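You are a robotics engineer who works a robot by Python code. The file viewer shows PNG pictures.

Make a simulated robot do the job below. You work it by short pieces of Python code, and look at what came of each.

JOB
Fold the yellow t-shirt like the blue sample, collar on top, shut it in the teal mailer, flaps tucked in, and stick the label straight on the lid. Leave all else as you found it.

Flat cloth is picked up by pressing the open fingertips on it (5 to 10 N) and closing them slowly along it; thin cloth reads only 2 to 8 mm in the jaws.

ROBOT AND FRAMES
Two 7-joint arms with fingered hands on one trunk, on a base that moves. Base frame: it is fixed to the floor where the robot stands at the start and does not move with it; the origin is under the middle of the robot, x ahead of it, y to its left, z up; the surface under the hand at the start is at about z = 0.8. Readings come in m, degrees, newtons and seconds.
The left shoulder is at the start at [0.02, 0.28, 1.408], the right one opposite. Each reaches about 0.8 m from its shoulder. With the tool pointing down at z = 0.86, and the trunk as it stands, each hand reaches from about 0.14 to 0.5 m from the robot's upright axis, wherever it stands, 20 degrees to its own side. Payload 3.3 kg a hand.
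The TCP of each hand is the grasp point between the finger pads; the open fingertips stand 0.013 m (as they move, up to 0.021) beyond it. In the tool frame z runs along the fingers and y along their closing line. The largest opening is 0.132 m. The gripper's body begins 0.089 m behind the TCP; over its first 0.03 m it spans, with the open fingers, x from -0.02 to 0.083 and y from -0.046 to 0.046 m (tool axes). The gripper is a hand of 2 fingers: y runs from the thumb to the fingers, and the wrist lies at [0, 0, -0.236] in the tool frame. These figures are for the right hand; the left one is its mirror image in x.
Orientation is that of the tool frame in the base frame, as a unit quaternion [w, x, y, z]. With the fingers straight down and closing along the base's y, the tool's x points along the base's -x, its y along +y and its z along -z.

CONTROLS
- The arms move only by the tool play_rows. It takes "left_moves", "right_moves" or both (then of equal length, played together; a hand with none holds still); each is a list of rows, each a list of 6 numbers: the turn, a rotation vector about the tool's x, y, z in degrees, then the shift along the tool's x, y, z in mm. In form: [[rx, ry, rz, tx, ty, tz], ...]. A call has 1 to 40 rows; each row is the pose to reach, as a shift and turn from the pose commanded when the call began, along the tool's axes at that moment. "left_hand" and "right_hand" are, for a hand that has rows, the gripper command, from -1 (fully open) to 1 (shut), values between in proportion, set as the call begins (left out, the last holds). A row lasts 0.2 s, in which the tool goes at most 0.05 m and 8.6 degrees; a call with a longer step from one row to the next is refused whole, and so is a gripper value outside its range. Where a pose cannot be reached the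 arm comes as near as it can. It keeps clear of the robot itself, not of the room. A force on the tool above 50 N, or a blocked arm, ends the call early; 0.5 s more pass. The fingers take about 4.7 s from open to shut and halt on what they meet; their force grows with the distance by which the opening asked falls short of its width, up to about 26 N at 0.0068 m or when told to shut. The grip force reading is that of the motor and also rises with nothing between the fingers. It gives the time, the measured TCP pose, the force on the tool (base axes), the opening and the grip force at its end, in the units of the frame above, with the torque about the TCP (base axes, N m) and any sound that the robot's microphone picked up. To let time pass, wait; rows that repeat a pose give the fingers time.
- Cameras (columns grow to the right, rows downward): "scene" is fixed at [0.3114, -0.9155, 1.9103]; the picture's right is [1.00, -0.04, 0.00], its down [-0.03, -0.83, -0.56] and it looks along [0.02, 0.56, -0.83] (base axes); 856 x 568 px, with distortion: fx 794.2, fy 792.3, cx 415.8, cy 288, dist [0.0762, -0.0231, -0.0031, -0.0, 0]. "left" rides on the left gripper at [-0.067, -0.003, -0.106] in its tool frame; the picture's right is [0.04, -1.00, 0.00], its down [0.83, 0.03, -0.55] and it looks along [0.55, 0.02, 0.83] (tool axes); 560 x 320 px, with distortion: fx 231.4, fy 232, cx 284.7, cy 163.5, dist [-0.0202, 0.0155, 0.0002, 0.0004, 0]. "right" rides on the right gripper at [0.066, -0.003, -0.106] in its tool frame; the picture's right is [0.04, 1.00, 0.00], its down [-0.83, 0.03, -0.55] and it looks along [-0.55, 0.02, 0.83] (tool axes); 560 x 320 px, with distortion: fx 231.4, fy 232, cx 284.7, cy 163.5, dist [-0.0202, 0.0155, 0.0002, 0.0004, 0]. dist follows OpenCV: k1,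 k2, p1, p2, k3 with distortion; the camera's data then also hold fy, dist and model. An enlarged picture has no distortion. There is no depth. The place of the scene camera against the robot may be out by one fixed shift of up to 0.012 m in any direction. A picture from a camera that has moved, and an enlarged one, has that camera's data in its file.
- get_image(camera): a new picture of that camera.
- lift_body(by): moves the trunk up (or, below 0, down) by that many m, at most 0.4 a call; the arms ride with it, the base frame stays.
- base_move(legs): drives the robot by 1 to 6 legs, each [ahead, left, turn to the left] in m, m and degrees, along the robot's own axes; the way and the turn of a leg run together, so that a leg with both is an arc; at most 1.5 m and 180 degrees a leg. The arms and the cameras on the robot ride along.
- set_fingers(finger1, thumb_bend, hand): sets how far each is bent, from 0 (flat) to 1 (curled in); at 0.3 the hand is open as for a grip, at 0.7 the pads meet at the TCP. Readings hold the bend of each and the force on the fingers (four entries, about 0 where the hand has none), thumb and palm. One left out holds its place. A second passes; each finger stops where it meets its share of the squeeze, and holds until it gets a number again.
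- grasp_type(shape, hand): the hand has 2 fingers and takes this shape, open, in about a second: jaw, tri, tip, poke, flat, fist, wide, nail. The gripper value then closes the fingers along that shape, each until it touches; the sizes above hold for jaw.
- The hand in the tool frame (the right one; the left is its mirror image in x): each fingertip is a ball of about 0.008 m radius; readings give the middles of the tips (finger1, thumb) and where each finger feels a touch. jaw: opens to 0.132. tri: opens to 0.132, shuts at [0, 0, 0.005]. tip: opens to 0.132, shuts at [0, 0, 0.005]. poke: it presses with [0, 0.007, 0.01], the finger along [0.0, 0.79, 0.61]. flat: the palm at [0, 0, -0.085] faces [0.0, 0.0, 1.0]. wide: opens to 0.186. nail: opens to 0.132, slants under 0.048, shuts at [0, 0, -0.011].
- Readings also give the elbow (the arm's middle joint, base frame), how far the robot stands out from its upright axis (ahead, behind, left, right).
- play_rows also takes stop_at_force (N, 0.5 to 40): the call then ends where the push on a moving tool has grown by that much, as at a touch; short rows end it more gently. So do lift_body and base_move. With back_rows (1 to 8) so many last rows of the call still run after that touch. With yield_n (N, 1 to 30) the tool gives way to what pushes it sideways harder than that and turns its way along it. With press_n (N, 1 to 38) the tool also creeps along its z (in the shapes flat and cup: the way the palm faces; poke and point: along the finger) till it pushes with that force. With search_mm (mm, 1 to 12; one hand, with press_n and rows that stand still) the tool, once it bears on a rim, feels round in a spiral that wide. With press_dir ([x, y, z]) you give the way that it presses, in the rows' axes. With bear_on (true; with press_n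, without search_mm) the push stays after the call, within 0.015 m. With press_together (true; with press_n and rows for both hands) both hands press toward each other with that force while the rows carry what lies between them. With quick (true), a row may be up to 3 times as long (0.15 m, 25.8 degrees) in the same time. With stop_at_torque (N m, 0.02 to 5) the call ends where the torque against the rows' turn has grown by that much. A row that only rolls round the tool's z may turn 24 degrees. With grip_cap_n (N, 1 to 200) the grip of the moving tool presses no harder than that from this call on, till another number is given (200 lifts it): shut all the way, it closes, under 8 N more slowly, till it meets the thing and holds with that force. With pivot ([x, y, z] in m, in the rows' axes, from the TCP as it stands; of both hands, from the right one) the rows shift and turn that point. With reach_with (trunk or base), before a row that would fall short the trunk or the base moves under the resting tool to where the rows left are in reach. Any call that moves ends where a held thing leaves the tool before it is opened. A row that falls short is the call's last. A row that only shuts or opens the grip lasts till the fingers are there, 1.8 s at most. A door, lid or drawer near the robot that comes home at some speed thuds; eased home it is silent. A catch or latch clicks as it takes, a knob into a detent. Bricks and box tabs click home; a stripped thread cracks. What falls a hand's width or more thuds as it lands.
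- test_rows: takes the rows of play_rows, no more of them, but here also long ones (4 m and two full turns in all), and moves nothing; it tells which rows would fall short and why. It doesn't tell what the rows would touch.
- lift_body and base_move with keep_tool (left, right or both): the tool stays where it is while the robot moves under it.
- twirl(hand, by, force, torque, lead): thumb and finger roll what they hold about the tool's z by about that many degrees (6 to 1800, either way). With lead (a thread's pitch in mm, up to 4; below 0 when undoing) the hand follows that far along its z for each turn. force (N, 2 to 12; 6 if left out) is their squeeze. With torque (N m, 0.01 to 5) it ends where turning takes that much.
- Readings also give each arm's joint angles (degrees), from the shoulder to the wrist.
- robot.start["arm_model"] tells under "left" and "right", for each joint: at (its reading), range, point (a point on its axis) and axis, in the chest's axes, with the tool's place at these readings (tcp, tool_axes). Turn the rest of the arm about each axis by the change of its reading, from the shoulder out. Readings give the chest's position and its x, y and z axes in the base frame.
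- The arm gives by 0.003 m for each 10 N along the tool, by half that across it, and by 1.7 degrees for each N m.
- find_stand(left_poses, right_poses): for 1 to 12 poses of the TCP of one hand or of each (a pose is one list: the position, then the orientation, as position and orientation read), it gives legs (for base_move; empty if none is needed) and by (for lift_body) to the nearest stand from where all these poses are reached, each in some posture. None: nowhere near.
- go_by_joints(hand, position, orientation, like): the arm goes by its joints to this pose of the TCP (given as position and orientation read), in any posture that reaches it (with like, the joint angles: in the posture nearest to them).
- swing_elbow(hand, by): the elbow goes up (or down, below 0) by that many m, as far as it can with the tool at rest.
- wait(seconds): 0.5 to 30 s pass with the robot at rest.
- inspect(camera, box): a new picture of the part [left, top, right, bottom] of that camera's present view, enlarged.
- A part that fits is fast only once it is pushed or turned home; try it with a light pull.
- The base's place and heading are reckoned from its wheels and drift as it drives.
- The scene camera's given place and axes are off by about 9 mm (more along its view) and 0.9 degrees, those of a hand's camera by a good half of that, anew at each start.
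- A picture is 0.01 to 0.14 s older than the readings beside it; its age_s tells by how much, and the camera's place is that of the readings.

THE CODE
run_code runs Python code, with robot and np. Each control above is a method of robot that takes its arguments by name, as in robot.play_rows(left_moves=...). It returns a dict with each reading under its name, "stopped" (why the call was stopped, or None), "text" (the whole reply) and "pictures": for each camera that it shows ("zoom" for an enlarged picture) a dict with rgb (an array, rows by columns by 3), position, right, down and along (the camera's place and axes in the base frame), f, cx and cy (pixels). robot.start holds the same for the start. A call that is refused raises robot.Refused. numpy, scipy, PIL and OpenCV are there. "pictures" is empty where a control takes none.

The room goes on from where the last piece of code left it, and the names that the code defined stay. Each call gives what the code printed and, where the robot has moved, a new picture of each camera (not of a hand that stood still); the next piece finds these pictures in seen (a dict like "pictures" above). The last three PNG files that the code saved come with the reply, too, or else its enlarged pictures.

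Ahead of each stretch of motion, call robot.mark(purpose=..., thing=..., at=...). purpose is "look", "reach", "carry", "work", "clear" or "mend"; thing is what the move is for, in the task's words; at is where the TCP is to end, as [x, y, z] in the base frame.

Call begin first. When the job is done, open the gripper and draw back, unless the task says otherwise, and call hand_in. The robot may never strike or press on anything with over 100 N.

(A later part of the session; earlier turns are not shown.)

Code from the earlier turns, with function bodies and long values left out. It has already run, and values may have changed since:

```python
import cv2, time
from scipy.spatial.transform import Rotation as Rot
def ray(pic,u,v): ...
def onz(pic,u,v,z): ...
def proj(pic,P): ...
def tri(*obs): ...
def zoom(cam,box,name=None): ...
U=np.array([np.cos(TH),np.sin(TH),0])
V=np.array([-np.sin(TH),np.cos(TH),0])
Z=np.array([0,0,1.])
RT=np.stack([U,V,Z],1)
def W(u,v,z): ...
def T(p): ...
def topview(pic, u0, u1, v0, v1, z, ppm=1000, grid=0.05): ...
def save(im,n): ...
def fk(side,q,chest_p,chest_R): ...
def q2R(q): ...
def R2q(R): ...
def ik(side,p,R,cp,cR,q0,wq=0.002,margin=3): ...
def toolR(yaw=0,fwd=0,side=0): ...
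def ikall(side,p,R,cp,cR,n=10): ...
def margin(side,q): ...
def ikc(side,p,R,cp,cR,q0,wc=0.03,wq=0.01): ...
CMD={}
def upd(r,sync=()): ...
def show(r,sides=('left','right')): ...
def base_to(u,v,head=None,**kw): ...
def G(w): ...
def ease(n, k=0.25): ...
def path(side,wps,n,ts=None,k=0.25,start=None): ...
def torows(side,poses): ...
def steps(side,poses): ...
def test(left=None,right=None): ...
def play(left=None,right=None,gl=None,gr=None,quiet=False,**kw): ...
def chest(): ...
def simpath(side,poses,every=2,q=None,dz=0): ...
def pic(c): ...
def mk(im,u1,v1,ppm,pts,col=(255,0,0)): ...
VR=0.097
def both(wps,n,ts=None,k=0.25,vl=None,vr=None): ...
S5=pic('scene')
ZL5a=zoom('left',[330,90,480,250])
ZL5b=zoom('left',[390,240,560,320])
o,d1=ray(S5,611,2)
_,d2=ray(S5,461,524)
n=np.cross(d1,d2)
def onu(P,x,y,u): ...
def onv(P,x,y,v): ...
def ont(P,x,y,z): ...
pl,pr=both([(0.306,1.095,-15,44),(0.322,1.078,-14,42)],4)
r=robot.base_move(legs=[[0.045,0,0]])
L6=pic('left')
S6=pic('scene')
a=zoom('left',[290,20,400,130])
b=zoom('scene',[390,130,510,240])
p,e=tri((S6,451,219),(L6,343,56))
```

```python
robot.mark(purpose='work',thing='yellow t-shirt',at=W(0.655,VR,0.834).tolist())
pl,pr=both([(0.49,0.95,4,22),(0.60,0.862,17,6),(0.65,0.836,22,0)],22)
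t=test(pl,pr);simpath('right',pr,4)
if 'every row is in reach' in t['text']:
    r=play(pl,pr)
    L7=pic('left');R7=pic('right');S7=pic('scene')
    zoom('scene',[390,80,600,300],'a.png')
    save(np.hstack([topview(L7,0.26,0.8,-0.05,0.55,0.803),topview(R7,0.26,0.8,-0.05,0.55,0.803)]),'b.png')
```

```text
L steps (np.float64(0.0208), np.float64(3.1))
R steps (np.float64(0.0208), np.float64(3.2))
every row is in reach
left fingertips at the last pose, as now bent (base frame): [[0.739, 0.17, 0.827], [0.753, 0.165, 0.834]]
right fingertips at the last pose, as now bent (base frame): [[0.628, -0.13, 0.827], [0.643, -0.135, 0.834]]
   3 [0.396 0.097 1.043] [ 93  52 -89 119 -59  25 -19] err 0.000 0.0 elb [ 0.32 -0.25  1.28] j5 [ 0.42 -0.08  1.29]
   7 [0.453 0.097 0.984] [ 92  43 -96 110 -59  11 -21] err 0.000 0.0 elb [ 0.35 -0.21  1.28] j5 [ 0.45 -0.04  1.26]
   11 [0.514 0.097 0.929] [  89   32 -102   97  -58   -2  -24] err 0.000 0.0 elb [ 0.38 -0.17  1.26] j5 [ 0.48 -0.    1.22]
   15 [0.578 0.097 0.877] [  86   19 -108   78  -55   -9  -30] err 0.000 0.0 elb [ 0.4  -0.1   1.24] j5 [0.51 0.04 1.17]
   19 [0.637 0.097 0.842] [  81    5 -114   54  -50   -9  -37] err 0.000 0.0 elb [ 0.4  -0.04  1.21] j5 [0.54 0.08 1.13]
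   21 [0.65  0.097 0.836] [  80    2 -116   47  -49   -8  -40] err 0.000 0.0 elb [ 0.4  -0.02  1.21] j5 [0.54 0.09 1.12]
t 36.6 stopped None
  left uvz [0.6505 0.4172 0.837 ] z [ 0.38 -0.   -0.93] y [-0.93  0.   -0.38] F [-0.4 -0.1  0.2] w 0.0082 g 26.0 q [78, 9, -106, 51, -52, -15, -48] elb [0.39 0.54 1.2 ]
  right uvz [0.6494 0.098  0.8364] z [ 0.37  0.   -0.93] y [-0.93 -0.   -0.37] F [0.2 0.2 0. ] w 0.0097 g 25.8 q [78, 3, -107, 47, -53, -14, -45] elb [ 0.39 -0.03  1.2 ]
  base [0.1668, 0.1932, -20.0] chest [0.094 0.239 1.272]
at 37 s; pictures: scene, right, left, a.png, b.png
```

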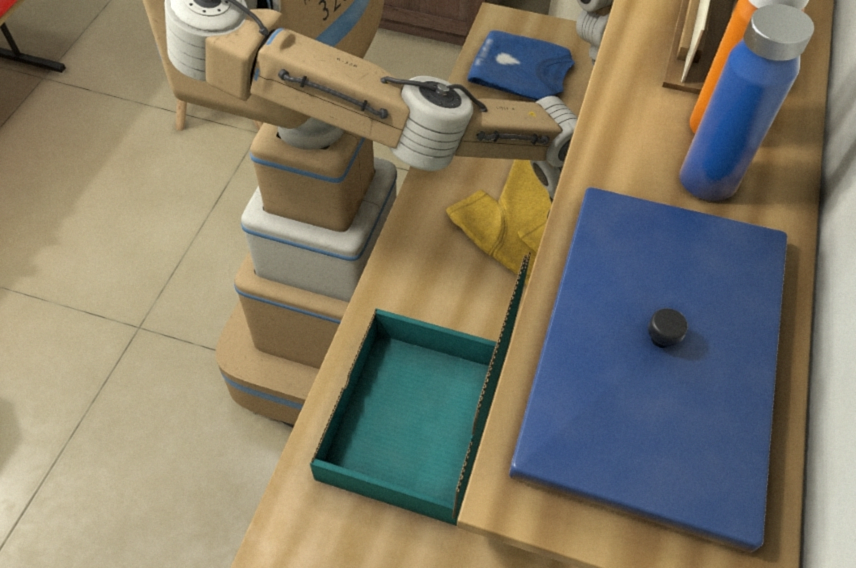

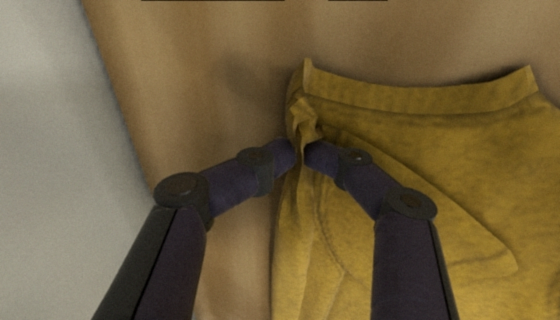

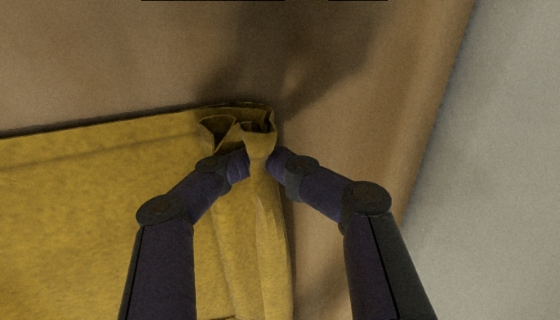

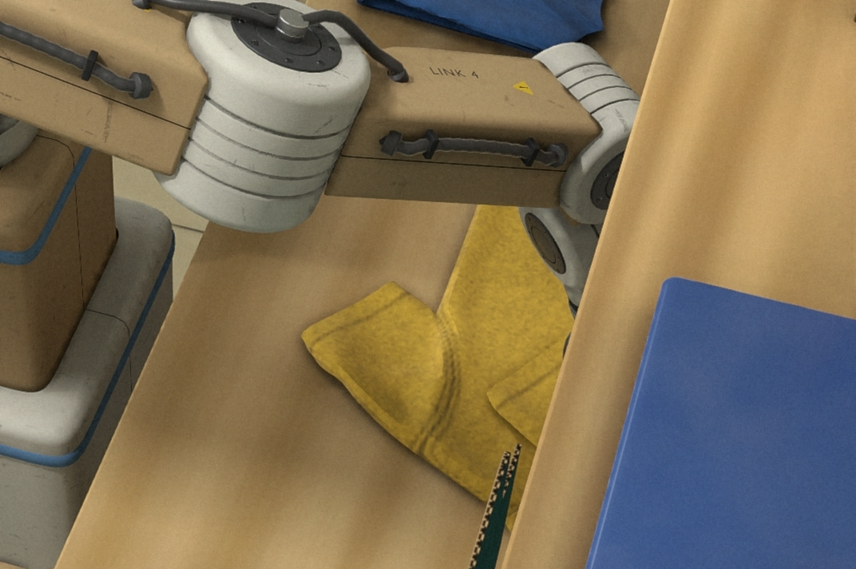

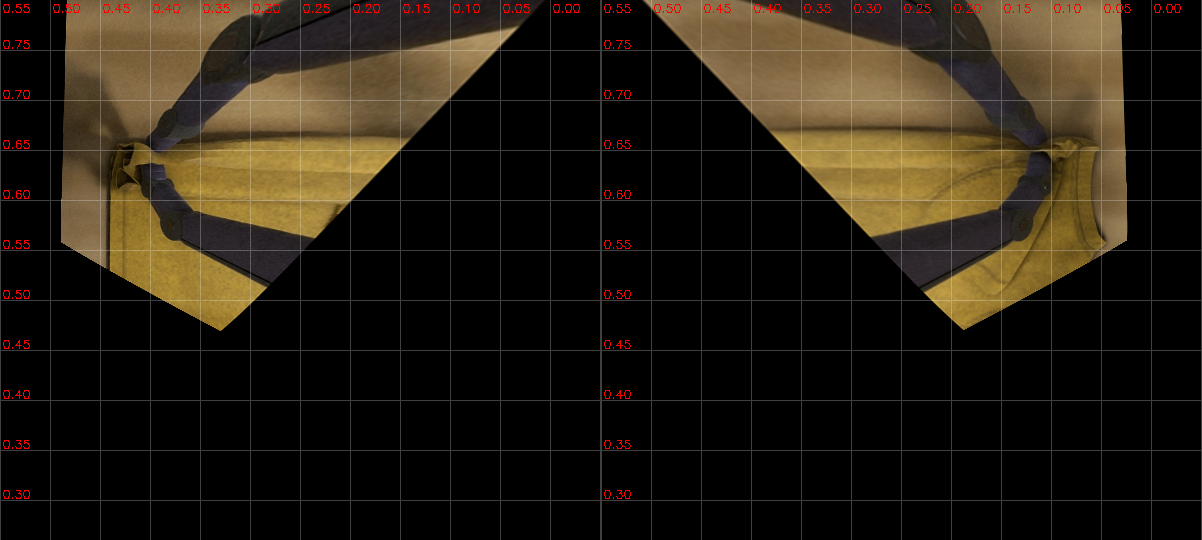

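```python
robot.mark(purpose='work',thing='yellow t-shirt',at=W(0.674,VR,0.829).tolist())
pl,pr=both([(0.674,0.829,23,0)],3)
r=play(pl,pr)
robot.mark(purpose='clear',thing='yellow t-shirt',at=W(0.67,VR,0.89).tolist())
r=play([CMD['left']],[CMD['right']],G(0.032),G(0.032))
pl,pr=both([(0.686,0.845,24,0),(0.675,0.89,22,0)],6)
t=test(pl,pr)
r=play(pl,pr)
L8=pic('left');R8=pic('right')
save(np.hstack([topview(L8,0.26,0.8,-0.05,0.55,0.803),topview(R8,0.26,0.8,-0.05,0.55,0.803)]),'b.png')
```

```text
t 38.3 stopped None
  left uvz [0.6738 0.4174 0.8298] z [ 0.4  -0.   -0.92] y [-0.92  0.   -0.4 ] F [-0.3 -0.2  0.4] w 0.0082 g 26.0 q [76, 3, -108, 37, -48, -9, -53] elb [0.39 0.51 1.19]
  right uvz [0.6752 0.099  0.8287] z [ 0.4   0.   -0.92] y [-0.92 -0.   -0.4 ] F [-0.2 -0.1  0.1] w 0.0097 g 25.4 q [75, -4, -110, 28, -49, -6, -52] elb [0.38 0.01 1.19]
  base [0.1668, 0.1932, -20.0] chest [0.094 0.239 1.272]
t 39.7 stopped None
  left uvz [0.6738 0.4175 0.8298] z [ 0.4  -0.   -0.92] y [-0.92  0.   -0.4 ] F [-0.1 -0.1  0.6] w 0.032 g 0.1 q [76, 3, -108, 37, -48, -9, -53] elb [0.39 0.51 1.19]
  right uvz [0.6754 0.0989 0.8287] z [ 0.4   0.   -0.92] y [-0.92 -0.   -0.4 ] F [ 0.2 -0.2  0.2] w 0.032 g 0.0 q [75, -4, -110, 28, -49, -6, -52] elb [0.38 0.01 1.19]
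  base [0.1668, 0.1932, -20.0] chest [0.094 0.239 1.272]
L steps (np.float64(0.0143), np.float64(0.7))
R steps (np.float64(0.0143), np.float64(0.7))
every row is in reach
left fingertips at the last pose, as now bent (base frame): [[0.759, 0.163, 0.877], [0.801, 0.147, 0.897]]
right fingertips at the last pose, as now bent (base frame): [[0.648, -0.137, 0.876], [0.689, -0.152, 0.896]]
t 42.1 stopped None
  left uvz [0.6748 0.418  0.8909] z [ 0.38 -0.   -0.93] y [-0.93  0.   -0.38] F [ 0.2 -0.2  0. ] w 0.0324 g 0.0 q [84, 7, -104, 47, -58, -10, -50] elb [0.4  0.53 1.23]
  right uvz [0.6744 0.098  0.8902] z [ 0.38 -0.   -0.93] y [-0.93 -0.   -0.38] F [ 0.  -0.3 -0.2] w 0.032 g 0.0 q [83, 1, -104, 42, -58, -10, -48] elb [ 0.4  -0.02  1.23]
  base [0.1668, 0.1932, -20.0] chest [0.094 0.239 1.272]
at 42 s; pictures: scene, right, left, b.png
```

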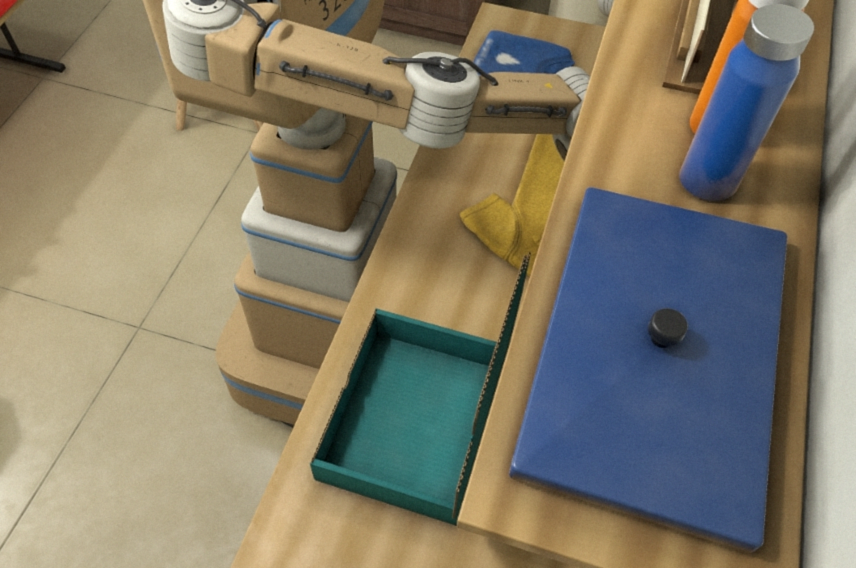

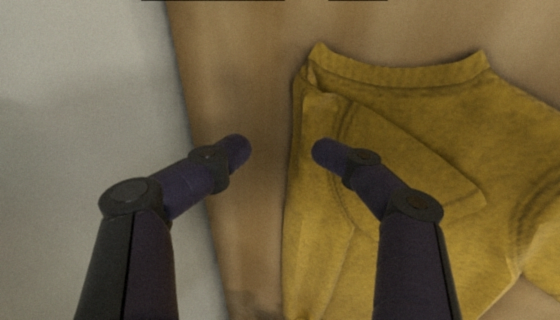

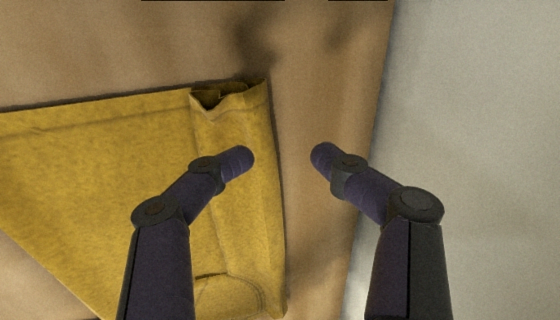

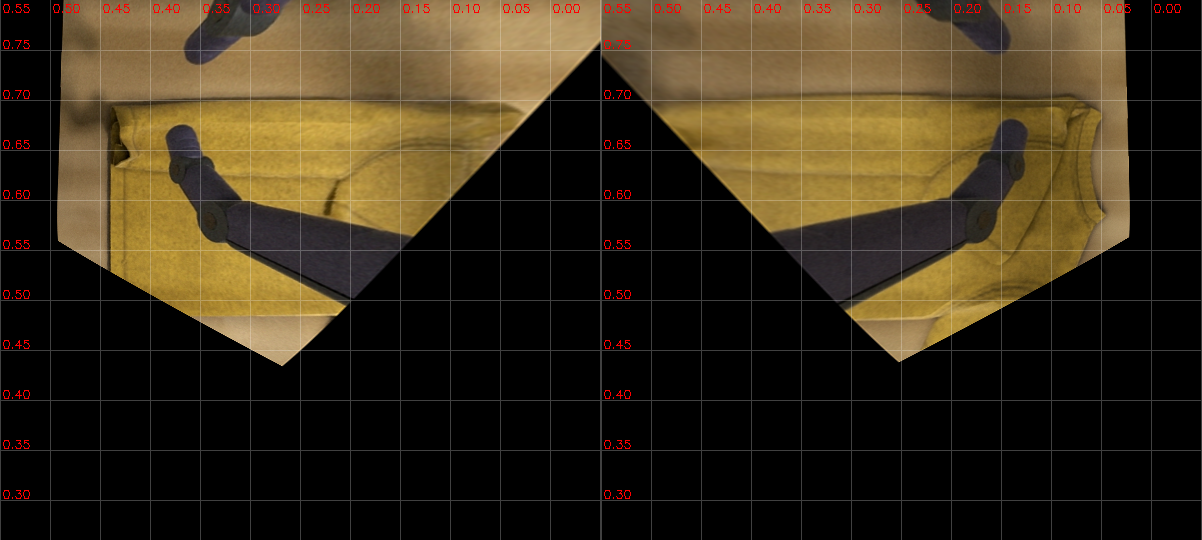

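```python
robot.mark(purpose='reach',thing='yellow t-shirt',at=W(0.44,0.145,0.91).tolist())
pl=path('left',[(W(0.60,0.42,0.915),toolR(90,12)),(W(0.51,0.42,0.91),toolR(90,0))],9)
pr=path('right',[(W(0.56,0.12,0.92),toolR(90,12)),(W(0.44,0.145,0.91),toolR(90,0))],9)
t=test(pl,pr)
r=play(pl,pr,G(0.027),G(0.027))
L9=pic('left');R9=pic('right');S9=pic('scene')
save(np.hstack([topview(L9,0.36,0.76,0.0,0.5,0.803,1500,0.02),topview(R9,0.36,0.76,0.0,0.5,0.803,1500,0.02)]),'a.png')
a=zoom('left',[200,40,560,320]);b=zoom('right',[0,0,360,280])
save(np.hstack([a['rgb'],b['rgb']]),'b.png')
```

```text
L steps (np.float64(0.0232), np.float64(3.1))
R steps (np.float64(0.0334), np.float64(3.2))
every row is in reach
left fingertips at the last pose, as now bent (base frame): [[0.602, 0.224, 0.905], [0.648, 0.207, 0.907]]
right fingertips at the last pose, as now bent (base frame): [[0.44, -0.009, 0.904], [0.485, -0.025, 0.906]]
t 45.0 stopped None
  left uvz [0.5102 0.4193 0.9111] z [ 0. -0. -1.] y [-1.  0. -0.] F [ 0.2 -0.2  0.1] w 0.0277 g 0.1 q [93, 16, -110, 83, -71, 4, -24] elb [0.39 0.58 1.28]
  right uvz [0.4395 0.1454 0.9106] z [ 0. -0. -1.] y [-1. -0. -0.] F [0.2 0.1 0. ] w 0.0273 g 0.1 q [94, 6, -110, 96, -70, 1, 0] elb [ 0.4  -0.04  1.29]
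  base [0.1668, 0.1932, -20.0] chest [0.093 0.239 1.276]
at 45 s; pictures: scene, right, left, a.png, b.png
```

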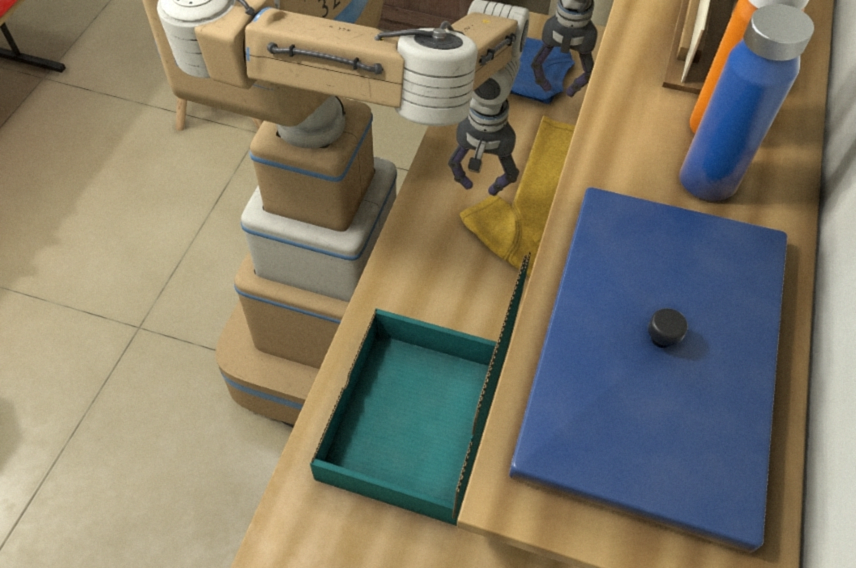

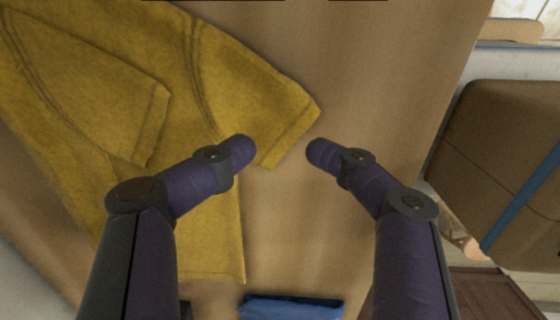

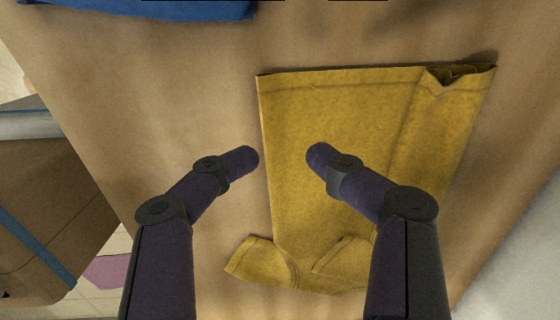

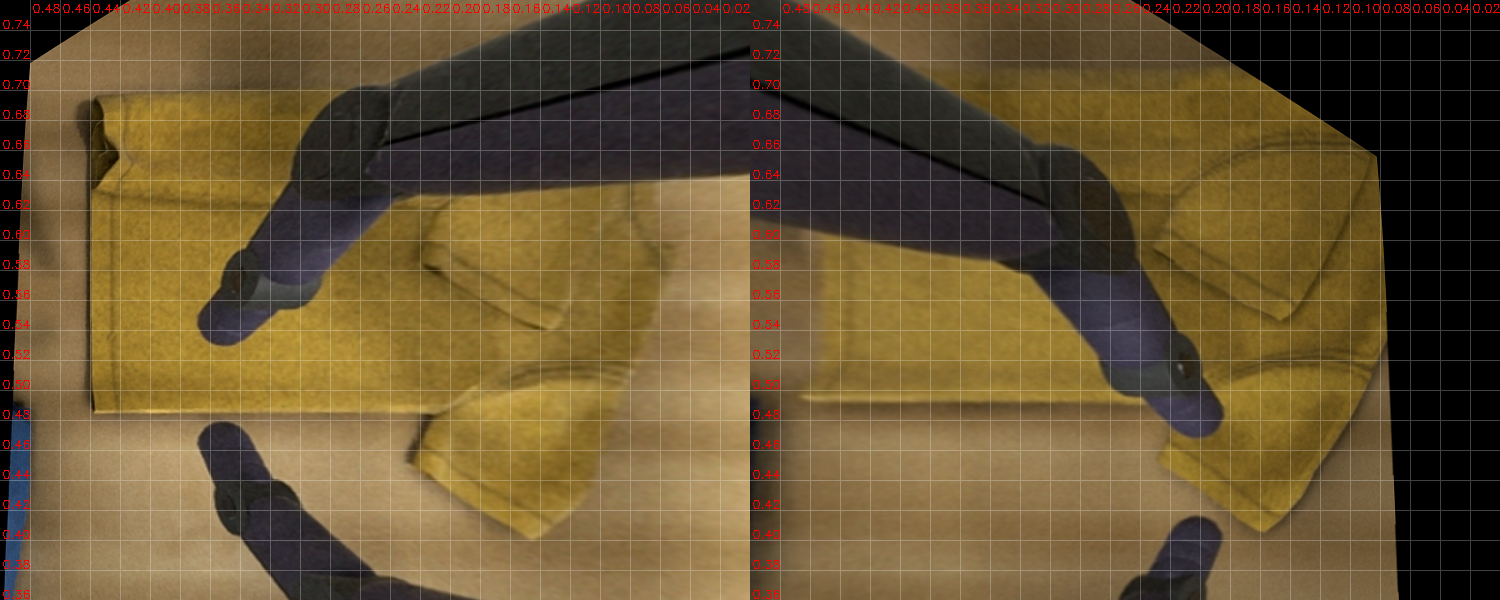

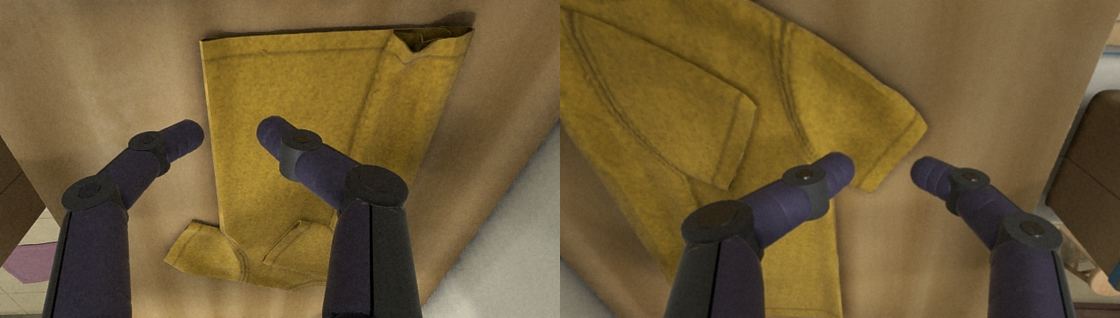

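```python
def segdist(a,b,c,d):
    s=np.linspace(0,1,9)[:,None];P=a+(b-a)*s;Q=c+(d-c)*s
    return np.min(np.linalg.norm(P[:,None]-Q[None],axis=2))
def caps(side,q,c,cR_):
    p,R,pts=fk(side,q,c,cR_);sx=1 if side=='right' else -1
    t=lambda x,y,z:p+R@np.array([x,y,z])
    return dict(f1=(t(0,0.01,0),t(0,0.05,-0.04),0.011),f2=(t(0,-0.01,0),t(0,-0.05,-0.04),0.011),
      f1b=(t(0,0.05,-0.04),t(0,0.035,-0.1),0.013),f2b=(t(0,-0.05,-0.04),t(0,-0.035,-0.1),0.013),
      palm=(t(0,0.02,-0.115),t(0,-0.02,-0.115),0.028),cam=(t(0,0,-0.11),t(sx*0.07,0,-0.11),0.018),
      w7=(t(0,0,-0.14),t(0,0,-0.2),0.04),w6=(pts[5],pts[4],0.055),fa=(pts[4],pts[3],0.05),ua=(pts[3],pts[1],0.055))
def clear2(A,B):
    return min((segdist(a[0],a[1],b[0],b[1])-a[2]-b[2],ka,kb) for ka,a in A.items() for kb,b in B.items())
def chestclear(A,c,cR_):
    best=(9,'')
    for k,a in A.items():
        if k=='ua':continue
        P=(a[0]+(a[1]-a[0])*np.linspace(0,1,7)[:,None]-c)@cR_
        d=np.maximum(np.abs(P-np.array([0,0,-0.07]))-np.array([0.14,0.17,0.2]),0);best=min(best,(np.linalg.norm(d,axis=1).min()-a[2],k))
    return best
def shelfclear(A):
    best=(9,'')
    for k,a in A.items():
        P=(a[0]+(a[1]-a[0])*np.linspace(0,1,7)[:,None])@RT
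        d=np.stack([np.maximum(0.575-P[:,0],0),np.maximum(1.275-P[:,2],0)],1);best=min(best,(np.linalg.norm(d,axis=1).min()-a[2],k))
    return best
import itertools
res=[]
qs={'left':np.array([93,16,-110,83,-71,4,-24.]),'right':np.array([94,6,-110,96,-70,1,0.])}
t0=time.time()
for far,h,du,ff,fn in itertools.product(('right','left'),(1.27,1.35),(0.38,0.43),(-5,10),(35,50)):
    near='left' if far=='right' else 'right'
    # far hand: camera away from robot ; near hand: camera toward robot if tilt small else up
    yawf=180 if far=='right' else 0
    yawn=(180 if near=='left' else 0) if fn<45 else (0 if near=='left' else 180)
    ok=[]
    for dv in (-0.24,-0.16,-0.08,0,0.08,0.16,0.24):
        c=np.array([0,0,h]);c=RT@c
        qf,e1,a1=ikc(far,W(du+0.055,dv,0.83),toolR(yawf,ff),c,RT,np.array([80,10,-105,70,-70,0,-120 if yawf==(180 if far=='right' else 0) else 60.]))
        qn,e2,a2=ikc(near,W(du-0.055,dv,0.83),toolR(yawn,fn),c,RT,np.array([60,30,-90,100,-60,-40,60 if fn<45 else -120.]))
        A=caps(far,qf,c,RT);B=caps(near,qn,c,RT)
        good=e1<0.002 and e2<0.002 and a1<1 and a2<1
        ok.append('%s%3d/%3d'%(' ' if good else 'x',clear2(A,B)[0]*1000,min(chestclear(A,c,RT),chestclear(B,c,RT))[0]*1000))
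    print(far,h,du,ff,fn,' |'.join(ok))
print(time.time()-t0)
```

```text
right 1.27 0.38 -5 35 x 97/-25 |x 89/-24 |  87/ -5 |x 80/ -5 |x 69/ -5 |x 65/ -5 |x 63/ 30
right 1.27 0.38 -5 50 x 91/-27 |x 87/-39 |  87/-39 |x 80/-38 |x 69/-38 |x 65/-38 |x 67/ 14
right 1.27 0.38 10 35 x 88/-25 |x 87/-24 |  68/ -5 |  65/ -5 |x 66/ -5 |x 62/ -5 |x 62/ 23
right 1.27 0.38 10 50 x 80/-27 |x 62/-39 |  67/-39 |  67/-38 |x 55/-38 |x 52/-38 |x 66/ 14
right 1.27 0.43 -5 35 x103/-10 |x 90/-10 |x 63/ 18 |x 71/ 39 |x 62/ 44 |x 55/ 44 |x 52/ 44
right 1.27 0.43 -5 50 x 97/  0 |x 87/ -2 |x 78/  1 |x 71/  1 |x 62/  1 |x 55/  1 |x 60/ 28
right 1.27 0.43 10 35 x 93/-10 |x 89/-10 |  75/ 18 |x 47/ 39 |x 53/ 44 |x 33/ 43 |x 53/ 33
right 1.27 0.43 10 50 x 87/  0 |x 67/ -2 |  67/  1 |x 57/  1 |x 41/  1 |x 47/  1 |x 61/ 28
right 1.35 0.38 -5 35 x102/-43 |x 93/-42 |x 82/ -9 |x 74/ 18 |x 61/ 18 |x 59/ 17 |x 59/ 13
right 1.35 0.38 -5 50 x 96/-32 |x 90/-39 |x 82/-47 |x 74/ -2 |x 60/  6 |x 60/  6 |x 68/ 10
right 1.35 0.38 10 35 x 91/-43 |x 88/-42 |  81/ -9 |x 61/ 18 |x 36/ 18 |x 53/ 17 |x 62/  7
right 1.35 0.38 10 50 x 86/-32 |x 65/-39 |  67/-47 |x 63/ -2 |x 46/  6 |x 51/  6 |x 69/  7
right 1.35 0.43 -5 35 x100/-26 |x 85/-27 |x 69/ -5 |x 62/ 43 |x 51/ 49 |x 50/ 37 |x 50/ 25
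right 1.35 0.43 -5 50 x 95/-20 |x 82/-27 |x 70/-36 |x 62/ 25 |x 45/ 36 |x 53/ 37 |x 55/ 25
right 1.35 0.43 10 35 x 99/-26 |x 90/-27 |x 56/ -5 |x 50/ 43 |x 38/ 40 |x 53/ 29 |x 53/ 19
right 1.35 0.43 10 50 x 94/-20 |x 72/-27 |x 63/-36 |x 42/ 25 |x 33/ 36 |x 44/ 29 |x 59/ 19
left 1.27 0.38 -5 35 x 63/ 30 |x 64/ -5 |x 68/ -5 |x 80/ -5 |  87/ -5 |x 89/-24 |x 96/-24
left 1.27 0.38 -5 50 x 67/ 12 |x 64/-38 |x 68/-38 |x 80/-38 |  87/-39 |x 87/-39 |x 91/-26
left 1.27 0.38 10 35 x 61/ 21 |x 62/ -5 |x 66/ -5 |  65/ -5 |  68/ -5 |x 87/-24 |x 88/-24
left 1.27 0.38 10 50 x 66/ 12 |x 53/-38 |x 53/-38 |  67/-38 |  67/-39 |x 62/-39 |x 77/-26
left 1.27 0.43 -5 35 x 52/ 44 |x 55/ 44 |x 61/ 44 |x 70/ 38 |x 64/ 19 |x 88/-10 |x102/ -9
left 1.27 0.43 -5 50 x 61/ 24 |x 56/  1 |x 61/  1 |x 70/  1 |x 78/  1 |x 86/ -2 |x 96/  0
left 1.27 0.43 10 35 x 52/ 32 |x 38/ 42 |x 52/ 44 |x 53/ 38 |  74/ 19 |x 88/-10 |x 92/ -9
left 1.27 0.43 10 50 x 61/ 24 |x 49/  1 |x 41/  1 |x 56/  1 |  67/  1 |x 67/ -2 |x 86/  0
left 1.35 0.38 -5 35 x 59/ 13 |x 59/ 17 |x 61/ 18 |x 73/ 18 |x 81/ -6 |x 92/-42 |x101/-42
left 1.35 0.38 -5 50 x 69/  8 |x 60/  6 |x 60/  6 |x 73/ -1 |x 81/-32 |x 90/-39 |x 95/-32
left 1.35 0.38 10 35 x 61/  6 |x 57/ 16 |x 37/ 18 |x 63/ 18 |  80/ -6 |x 88/-42 |x 91/-42
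left 1.35 0.38 10 50 x 70/  6 |x 52/  6 |x 45/  6 |x 62/ -1 |  67/-32 |x 64/-39 |x 85/-32
left 1.35 0.43 -5 35 x 50/ 24 |x 50/ 36 |x 50/ 48 |x 61/ 45 |x 69/  0 |x 84/-26 |x 99/-27
left 1.35 0.43 -5 50 x 56/ 24 |x 54/ 36 |x 45/ 36 |x 61/ 27 |x 69/-35 |x 82/-27 |x 94/-20
left 1.35 0.43 10 35 x 53/ 19 |x 53/ 28 |x 41/ 39 |x 48/ 45 |x 78/  0 |x 90/-26 |x 98/-27
left 1.35 0.43 10 50 x 59/ 19 |x 45/ 28 |x 34/ 36 |x 40/ 27 |x 58/-35 |x 70/-27 |x 92/-20
17.203831911087036
at 45 s; pictures: none, as the robot has not moved
```

```python
def toolD(side,az,tilt,flip=False):
    """fingers lean so that they point toward azimuth az (deg from +u toward +v), by tilt; camera on the wrist's (lower) side unless flip"""
    yaw=az if side=='right' else az+180
    if flip: yaw+=180
    d=np.array([np.cos(np.radians(az)),np.sin(np.radians(az)),0]);ax=np.cross(d,Z)
    return RT@Rot.from_rotvec(ax*np.radians(tilt)).as_matrix()@RT.T@toolR(yaw)
print((RT.T@toolD('right',90,30)).round(2),(RT.T@toolR(90,0,30)).round(2),(RT.T@toolD('left',-90,30)).round(2),sep='\n')
t0=time.time()
for h,du,tr,tl,azr,azl in itertools.product((1.27,1.33),(0.38,0.42),(35,),(25,40),(45,65),(-45,-65)):
    ok=[];c=RT@np.array([0,0,h])
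    qf=np.array([80,20,-100,80,-60,-20,-30.]);qn=qf.copy()
    for dv in (-0.2,-0.15,-0.08,0,0.08,0.15,0.2):
        qf,e1,a1=ikc('right',W(du+0.055,dv,0.83),toolD('right',azr,tr),c,RT,qf)
        qn,e2,a2=ikc('left',W(du-0.055,dv,0.83),toolD('left',azl,tl),c,RT,qn)
        A=caps('right',qf,c,RT);B=caps('left',qn,c,RT)
        ok.append('%s%s%3d/%3d'%(' ' if e1<0.002 and a1<1 else 'R',' ' if e2<0.002 and a2<1 else 'L',clear2(A,B)[0]*1000,min(chestclear(A,c,RT),chestclear(B,c,RT))[0]*1000))
    print(h,du,tr,tl,azr,azl,' |'.join(ok))
print(time.time()-t0)
```

```text
[[-0.   -1.    0.  ]
 [-0.87  0.    0.5 ]
 [-0.5   0.   -0.87]]
[[-0.   -1.   -0.  ]
 [-0.87  0.    0.5 ]
 [-0.5   0.   -0.87]]
[[-0.   -1.    0.  ]
 [-0.87  0.   -0.5 ]
 [ 0.5  -0.   -0.87]]
1.27 0.38 35 25 45 -45  L 28/-15 |   19/-17 |   19/ -8 |   19/ -8 |   19/-15 |   19/-46 |R  21/-43
1.27 0.38 35 25 45 -65  L  9/ 12 |    0/ 24 |    0/ 63 |    0/ 87 |    0/ 87 |    0/ 53 |R   7/ 23
1.27 0.38 35 25 65 -45  L 35/-15 |   26/-17 |   26/ -8 |   26/ -8 |   26/-15 |   26/-46 |R  27/-43
1.27 0.38 35 25 65 -65  L 22/ 12 |   13/ 24 |   13/ 63 |   13/ 87 |   13/ 87 |   13/ 66 |R  17/ 38
1.27 0.38 35 40 45 -45    26/ 14 |   26/ 22 |   26/ 22 |   26/ 22 |   26/ 24 |   26/ 53 |R  26/ 23
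1.27 0.38 35 40 45 -65     8/ 40 |    8/ 60 |    8/ 65 |    8/ 65 |    8/ 74 |    8/ 53 |R  14/ 23
1.27 0.38 35 40 65 -45    30/ 14 |   30/ 22 |   30/ 22 |   30/ 22 |   30/ 24 |   30/ 61 |R  30/ 38
1.27 0.38 35 40 65 -65    19/ 40 |   19/ 60 |   19/ 65 |   19/ 65 |   19/ 74 |   19/ 66 |R  22/ 38
1.27 0.42 35 25 45 -45  L 32/  5 |   19/ 10 |   19/ 29 |   19/ 52 |   19/ 89 |   19/ 36 |R  23/ 31
1.27 0.42 35 25 45 -65  L 16/ 25 |    0/ 37 |    0/ 68 |    0/115 |    0/ 89 |    0/ 36 |R  12/ 31
1.27 0.42 35 25 65 -45  L 39/  5 |   26/ 10 |   26/ 29 |   26/ 52 |   26/ 95 |R  25/ 63 |R  28/ 43
1.27 0.42 35 25 65 -65  L 28/ 25 |   13/ 37 |   13/ 68 |   13/115 |   13/ 95 |R  14/ 63 |R  22/ 43
1.27 0.42 35 40 45 -45    26/ 21 |   26/ 40 |   26/ 60 |   26/ 62 |   26/ 63 |   25/ 36 |R  27/ 31
1.27 0.42 35 40 45 -65     8/ 44 |    8/ 70 |    8/ 95 |    8/105 |    8/ 89 |    9/ 36 |R  19/ 31
1.27 0.42 35 40 65 -45    30/ 21 |   30/ 40 |   30/ 60 |   30/ 62 |   30/ 63 |R  29/ 63 |R  30/ 43
1.27 0.42 35 40 65 -65    19/ 44 |   19/ 70 |   19/ 95 |   19/105 |   19/ 95 |R  20/ 63 |R  26/ 43
1.33 0.38 35 25 45 -45  L 31/-25 |   19/-20 |   19/  5 |   19/ 34 |   19/ 60 |   19/ 10 |R  27/  6
1.33 0.38 35 25 45 -65  L 16/-11 |    0/ -1 |    0/ 30 |    0/ 68 |    0/ 65 |    0/ 10 |R  16/  6
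1.33 0.38 35 25 65 -45  L 38/-25 |   26/-20 |   26/  5 |   26/ 34 |   26/ 60 |R  25/ 21 |R  32/ 18
1.33 0.38 35 25 65 -65  L 27/-11 |   13/ -1 |   13/ 30 |   13/ 68 |   13/ 75 |R  14/ 21 |R  26/ 18
1.33 0.38 35 40 45 -45    26/-13 |   26/  4 |   26/ 22 |   26/ 28 |   26/ 38 |   25/ 10 |R  31/  6
1.33 0.38 35 40 45 -65     8/ 10 |    8/ 35 |    8/ 59 |    8/ 70 |    8/ 65 |    9/ 10 |R  23/  6
1.33 0.38 35 40 65 -45    30/-13 |   30/  4 |   30/ 22 |   30/ 28 |   30/ 38 |R  29/ 21 |R  34/ 18
1.33 0.38 35 40 65 -65    19/ 10 |   19/ 35 |   19/ 59 |   19/ 70 |   19/ 75 |R  20/ 21 |R  30/ 18
1.33 0.42 35 25 45 -45  L 37/ -9 |   20/ -6 |   19/ 37 |   19/ 74 |   19/ 54 |R  19/ 18 |R  33/ 15
1.33 0.42 35 25 45 -65  L 26/  1 |    1/  6 |    0/ 32 |    0/ 76 |    0/ 54 |R   6/ 18 |R  27/ 15
1.33 0.42 35 25 65 -45  L 44/ -9 |   26/ -6 |   26/ 37 |   26/ 74 |   26/ 55 |R  28/ 43 |R  36/ 25
1.33 0.42 35 25 65 -65  L 36/  1 |   14/  6 |   13/ 32 |   13/ 76 |   13/ 55 |R  20/ 43 |R  34/ 25
1.33 0.42 35 40 45 -45  L 28/-20 |   26/  1 |   26/ 30 |   26/ 55 |   26/ 54 |R  25/ 18 |R  37/ 15
1.33 0.42 35 40 45 -65    10/  0 |    8/ 25 |    8/ 63 |    8/ 97 |    8/ 54 |R  14/ 18 |R  32/ 15
1.33 0.42 35 40 65 -45  L 33/-20 |   30/  1 |   30/ 30 |   30/ 55 |   30/ 55 |R  31/ 43 |R  38/ 25
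1.33 0.42 35 40 65 -65    20/  0 |   19/ 25 |   19/ 63 |   19/ 97 |   19/ 55 |R  25/ 43 |R  37/ 25
16.020140409469604
at 45 s; pictures: none, as the robot has not moved
```

```python
robot.mark(purpose='reach',thing='yellow t-shirt',at=W(0.44,0.158,0.815).tolist())
r=play(path('left',[(W(0.5135,0.422,0.821),toolR(90))],6),path('right',[(W(0.44,0.158,0.821),toolR(90))],6))
r=play([CMD['left']]*4,[CMD['right']]*4,press_n=7)
a=zoom('left',[170,80,400,220]);b=zoom('right',[170,80,400,220])
save(np.hstack([a['rgb'],b['rgb']]),'a.png')
```

```text
t 46.7 stopped None
  left uvz [0.5136 0.4213 0.8219] z [ 0. -0. -1.] y [-1.  0. -0.] F [-0.  -0.2  0.3] w 0.0277 g 0.0 q [82, 12, -115, 70, -62, 1, -31] elb [0.39 0.56 1.22]
  right uvz [0.4398 0.1587 0.8218] z [ 0. -0. -1.] y [-1. -0. -0.] F [0.1 0.1 0.3] w 0.0273 g 0.1 q [82, 0, -117, 81, -63, -4, -7] elb [ 0.4  -0.01  1.22]
  base [0.1668, 0.1932, -20.0] chest [0.093 0.239 1.276]
  resync left 0.0055 0.4
  resync right 0.0058 0.2
t 48.0 stopped None
  left uvz [0.5133 0.421  0.8156] z [ 0. -0. -1.] y [-1.  0. -0.] F [ 0.  -0.6  5.2] w 0.0277 g 0.1 q [81, 12, -115, 68, -61, 1, -32] elb [0.39 0.55 1.22]
  right uvz [0.44   0.1587 0.8152] z [ 0. -0. -1.] y [-1. -0. -0.] F [-0.3 -0.6  5.9] w 0.0285 g 0.1 q [82, 0, -117, 80, -62, -5, -8] elb [ 0.39 -0.01  1.22]
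  base [0.1668, 0.1932, -20.0] chest [0.092 0.239 1.277]
at 48 s; pictures: scene, right, left, a.png
```

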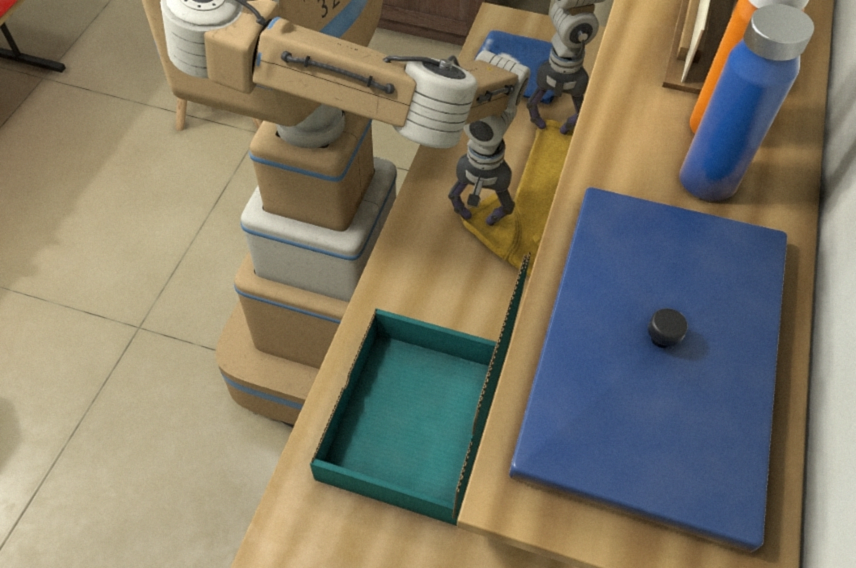

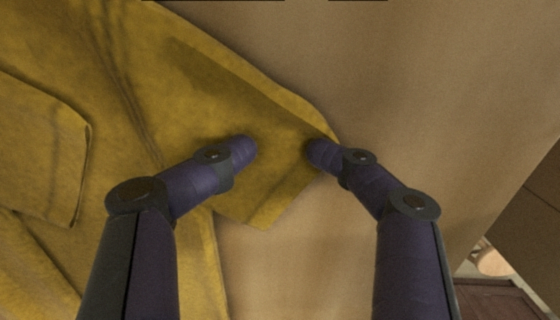

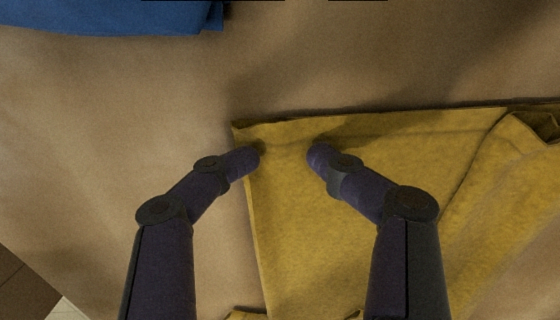

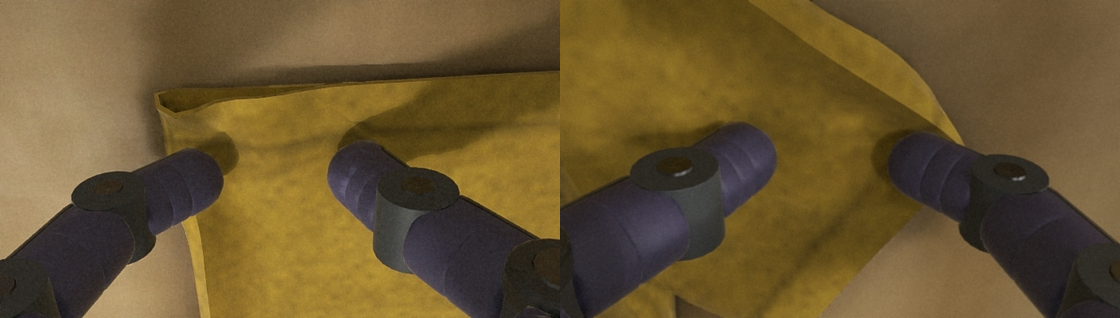

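```python
robot.mark(purpose='work',thing='yellow t-shirt',at=W(0.44,0.158,0.814).tolist())
r=play([CMD['left']]*6,[CMD['right']]*6,1,1,press_n=7)
for s in ('left','right'): print(r[s+'_fingertips'],r[s+'_bend'])
a=zoom('left',[170,80,400,220]);b=zoom('right',[170,80,400,220])
save(np.hstack([a['rgb'],b['rgb']]),'a.png')
```

```text
resync left 0.0011 0.1
  resync right 0.0011 0.2
t 51.1 stopped None
  left uvz [0.5143 0.4209 0.816 ] z [ 0.01 -0.   -1.  ] y [-1.    0.   -0.01] F [ 0.4 -0.7  9.7] w 0.0 g 25.9 q [81, 12, -115, 68, -61, 1, -32] elb [0.39 0.55 1.22]
  right uvz [0.4406 0.1594 0.8159] z [ 0.01 -0.   -1.  ] y [-1.   -0.   -0.01] F [0.6 0.3 6.4] w 0.0 g 26.5 q [82, 0, -117, 80, -62, -5, -8] elb [ 0.39 -0.01  1.22]
  base [0.1668, 0.1932, -20.0] chest [0.092 0.239 1.277]
[[-0.0003, 0.0106, 0.0059], [-0.0002, -0.0068, 0.0044]] [0.69, 0.7]
[[0.0001, 0.009, 0.0047], [0.0003, -0.0057, 0.0051]] [0.69, 0.7]
at 51 s; pictures: scene, right, left, a.png
```

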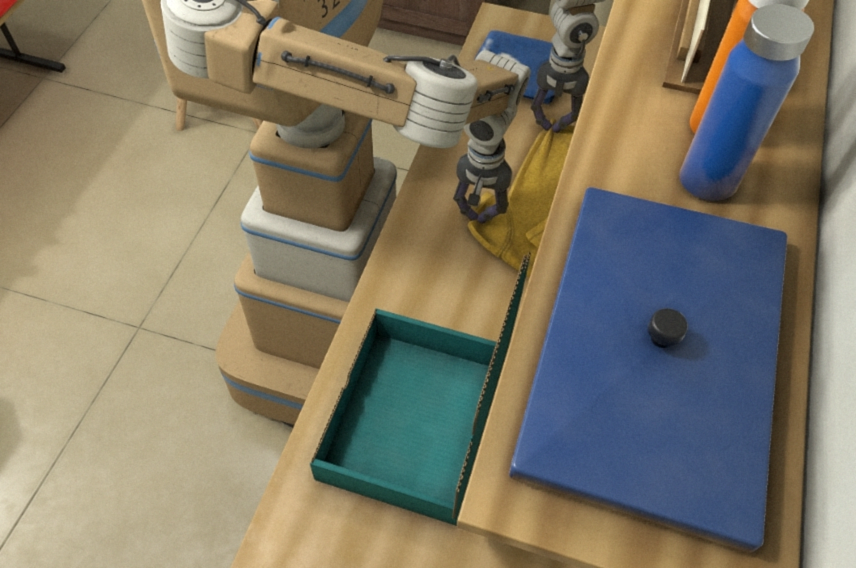

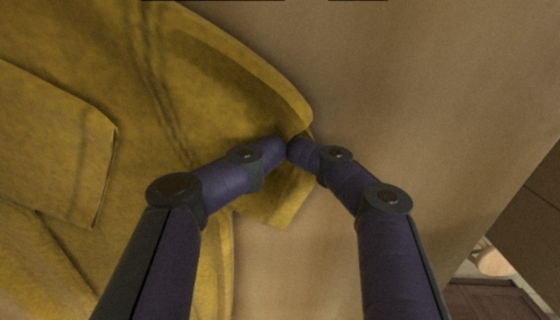

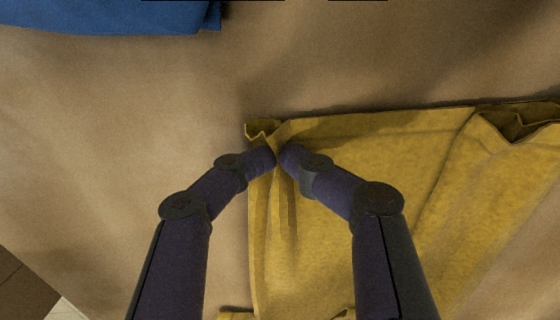

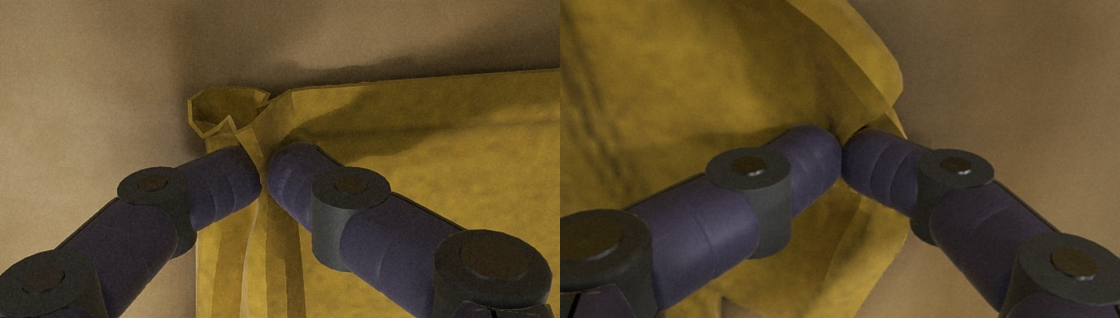

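```python
robot.mark(purpose='mend',thing='yellow t-shirt',at=W(0.445,0.158,0.845).tolist())
pl=path('left',[(W(0.512,0.421,0.838),toolR(90))],3);pr=path('right',[(W(0.4406,0.159,0.848),toolR(90))],3)
r=play(pl,pr)
a=zoom('left',[170,80,400,220]);b=zoom('right',[170,80,400,220])
save(np.hstack([a['rgb'],b['rgb']]),'a.png')
for s in ('left','right'): print(r[s+'_fingertips'],r[s+'_bend'])
zoom('scene',[420,100,600,290],'b.png');
```

```text
t 52.2 stopped None
  left uvz [0.5112 0.4218 0.8351] z [-0. -0. -1.] y [-1.  0.  0.] F [-0.1 -0.6 -0.2] w 0.0 g 25.5 q [84, 13, -114, 72, -64, 1, -30] elb [0.39 0.56 1.23]
  right uvz [0.4398 0.1583 0.8457] z [-0.01  0.   -1.  ] y [-1.   -0.    0.01] F [0.2 0.2 0.2] w 0.0 g 25.9 q [85, 1, -114, 85, -65, -3, -6] elb [ 0.4  -0.02  1.24]
  base [0.1668, 0.1932, -20.0] chest [0.093 0.239 1.276]
[[-0.0003, 0.0106, 0.0059], [-0.0001, -0.0065, 0.0055]] [0.69, 0.7]
[[0.0001, 0.009, 0.0047], [0.0003, -0.0057, 0.0051]] [0.69, 0.7]
at 52 s; pictures: scene, right, left, a.png, b.png
```

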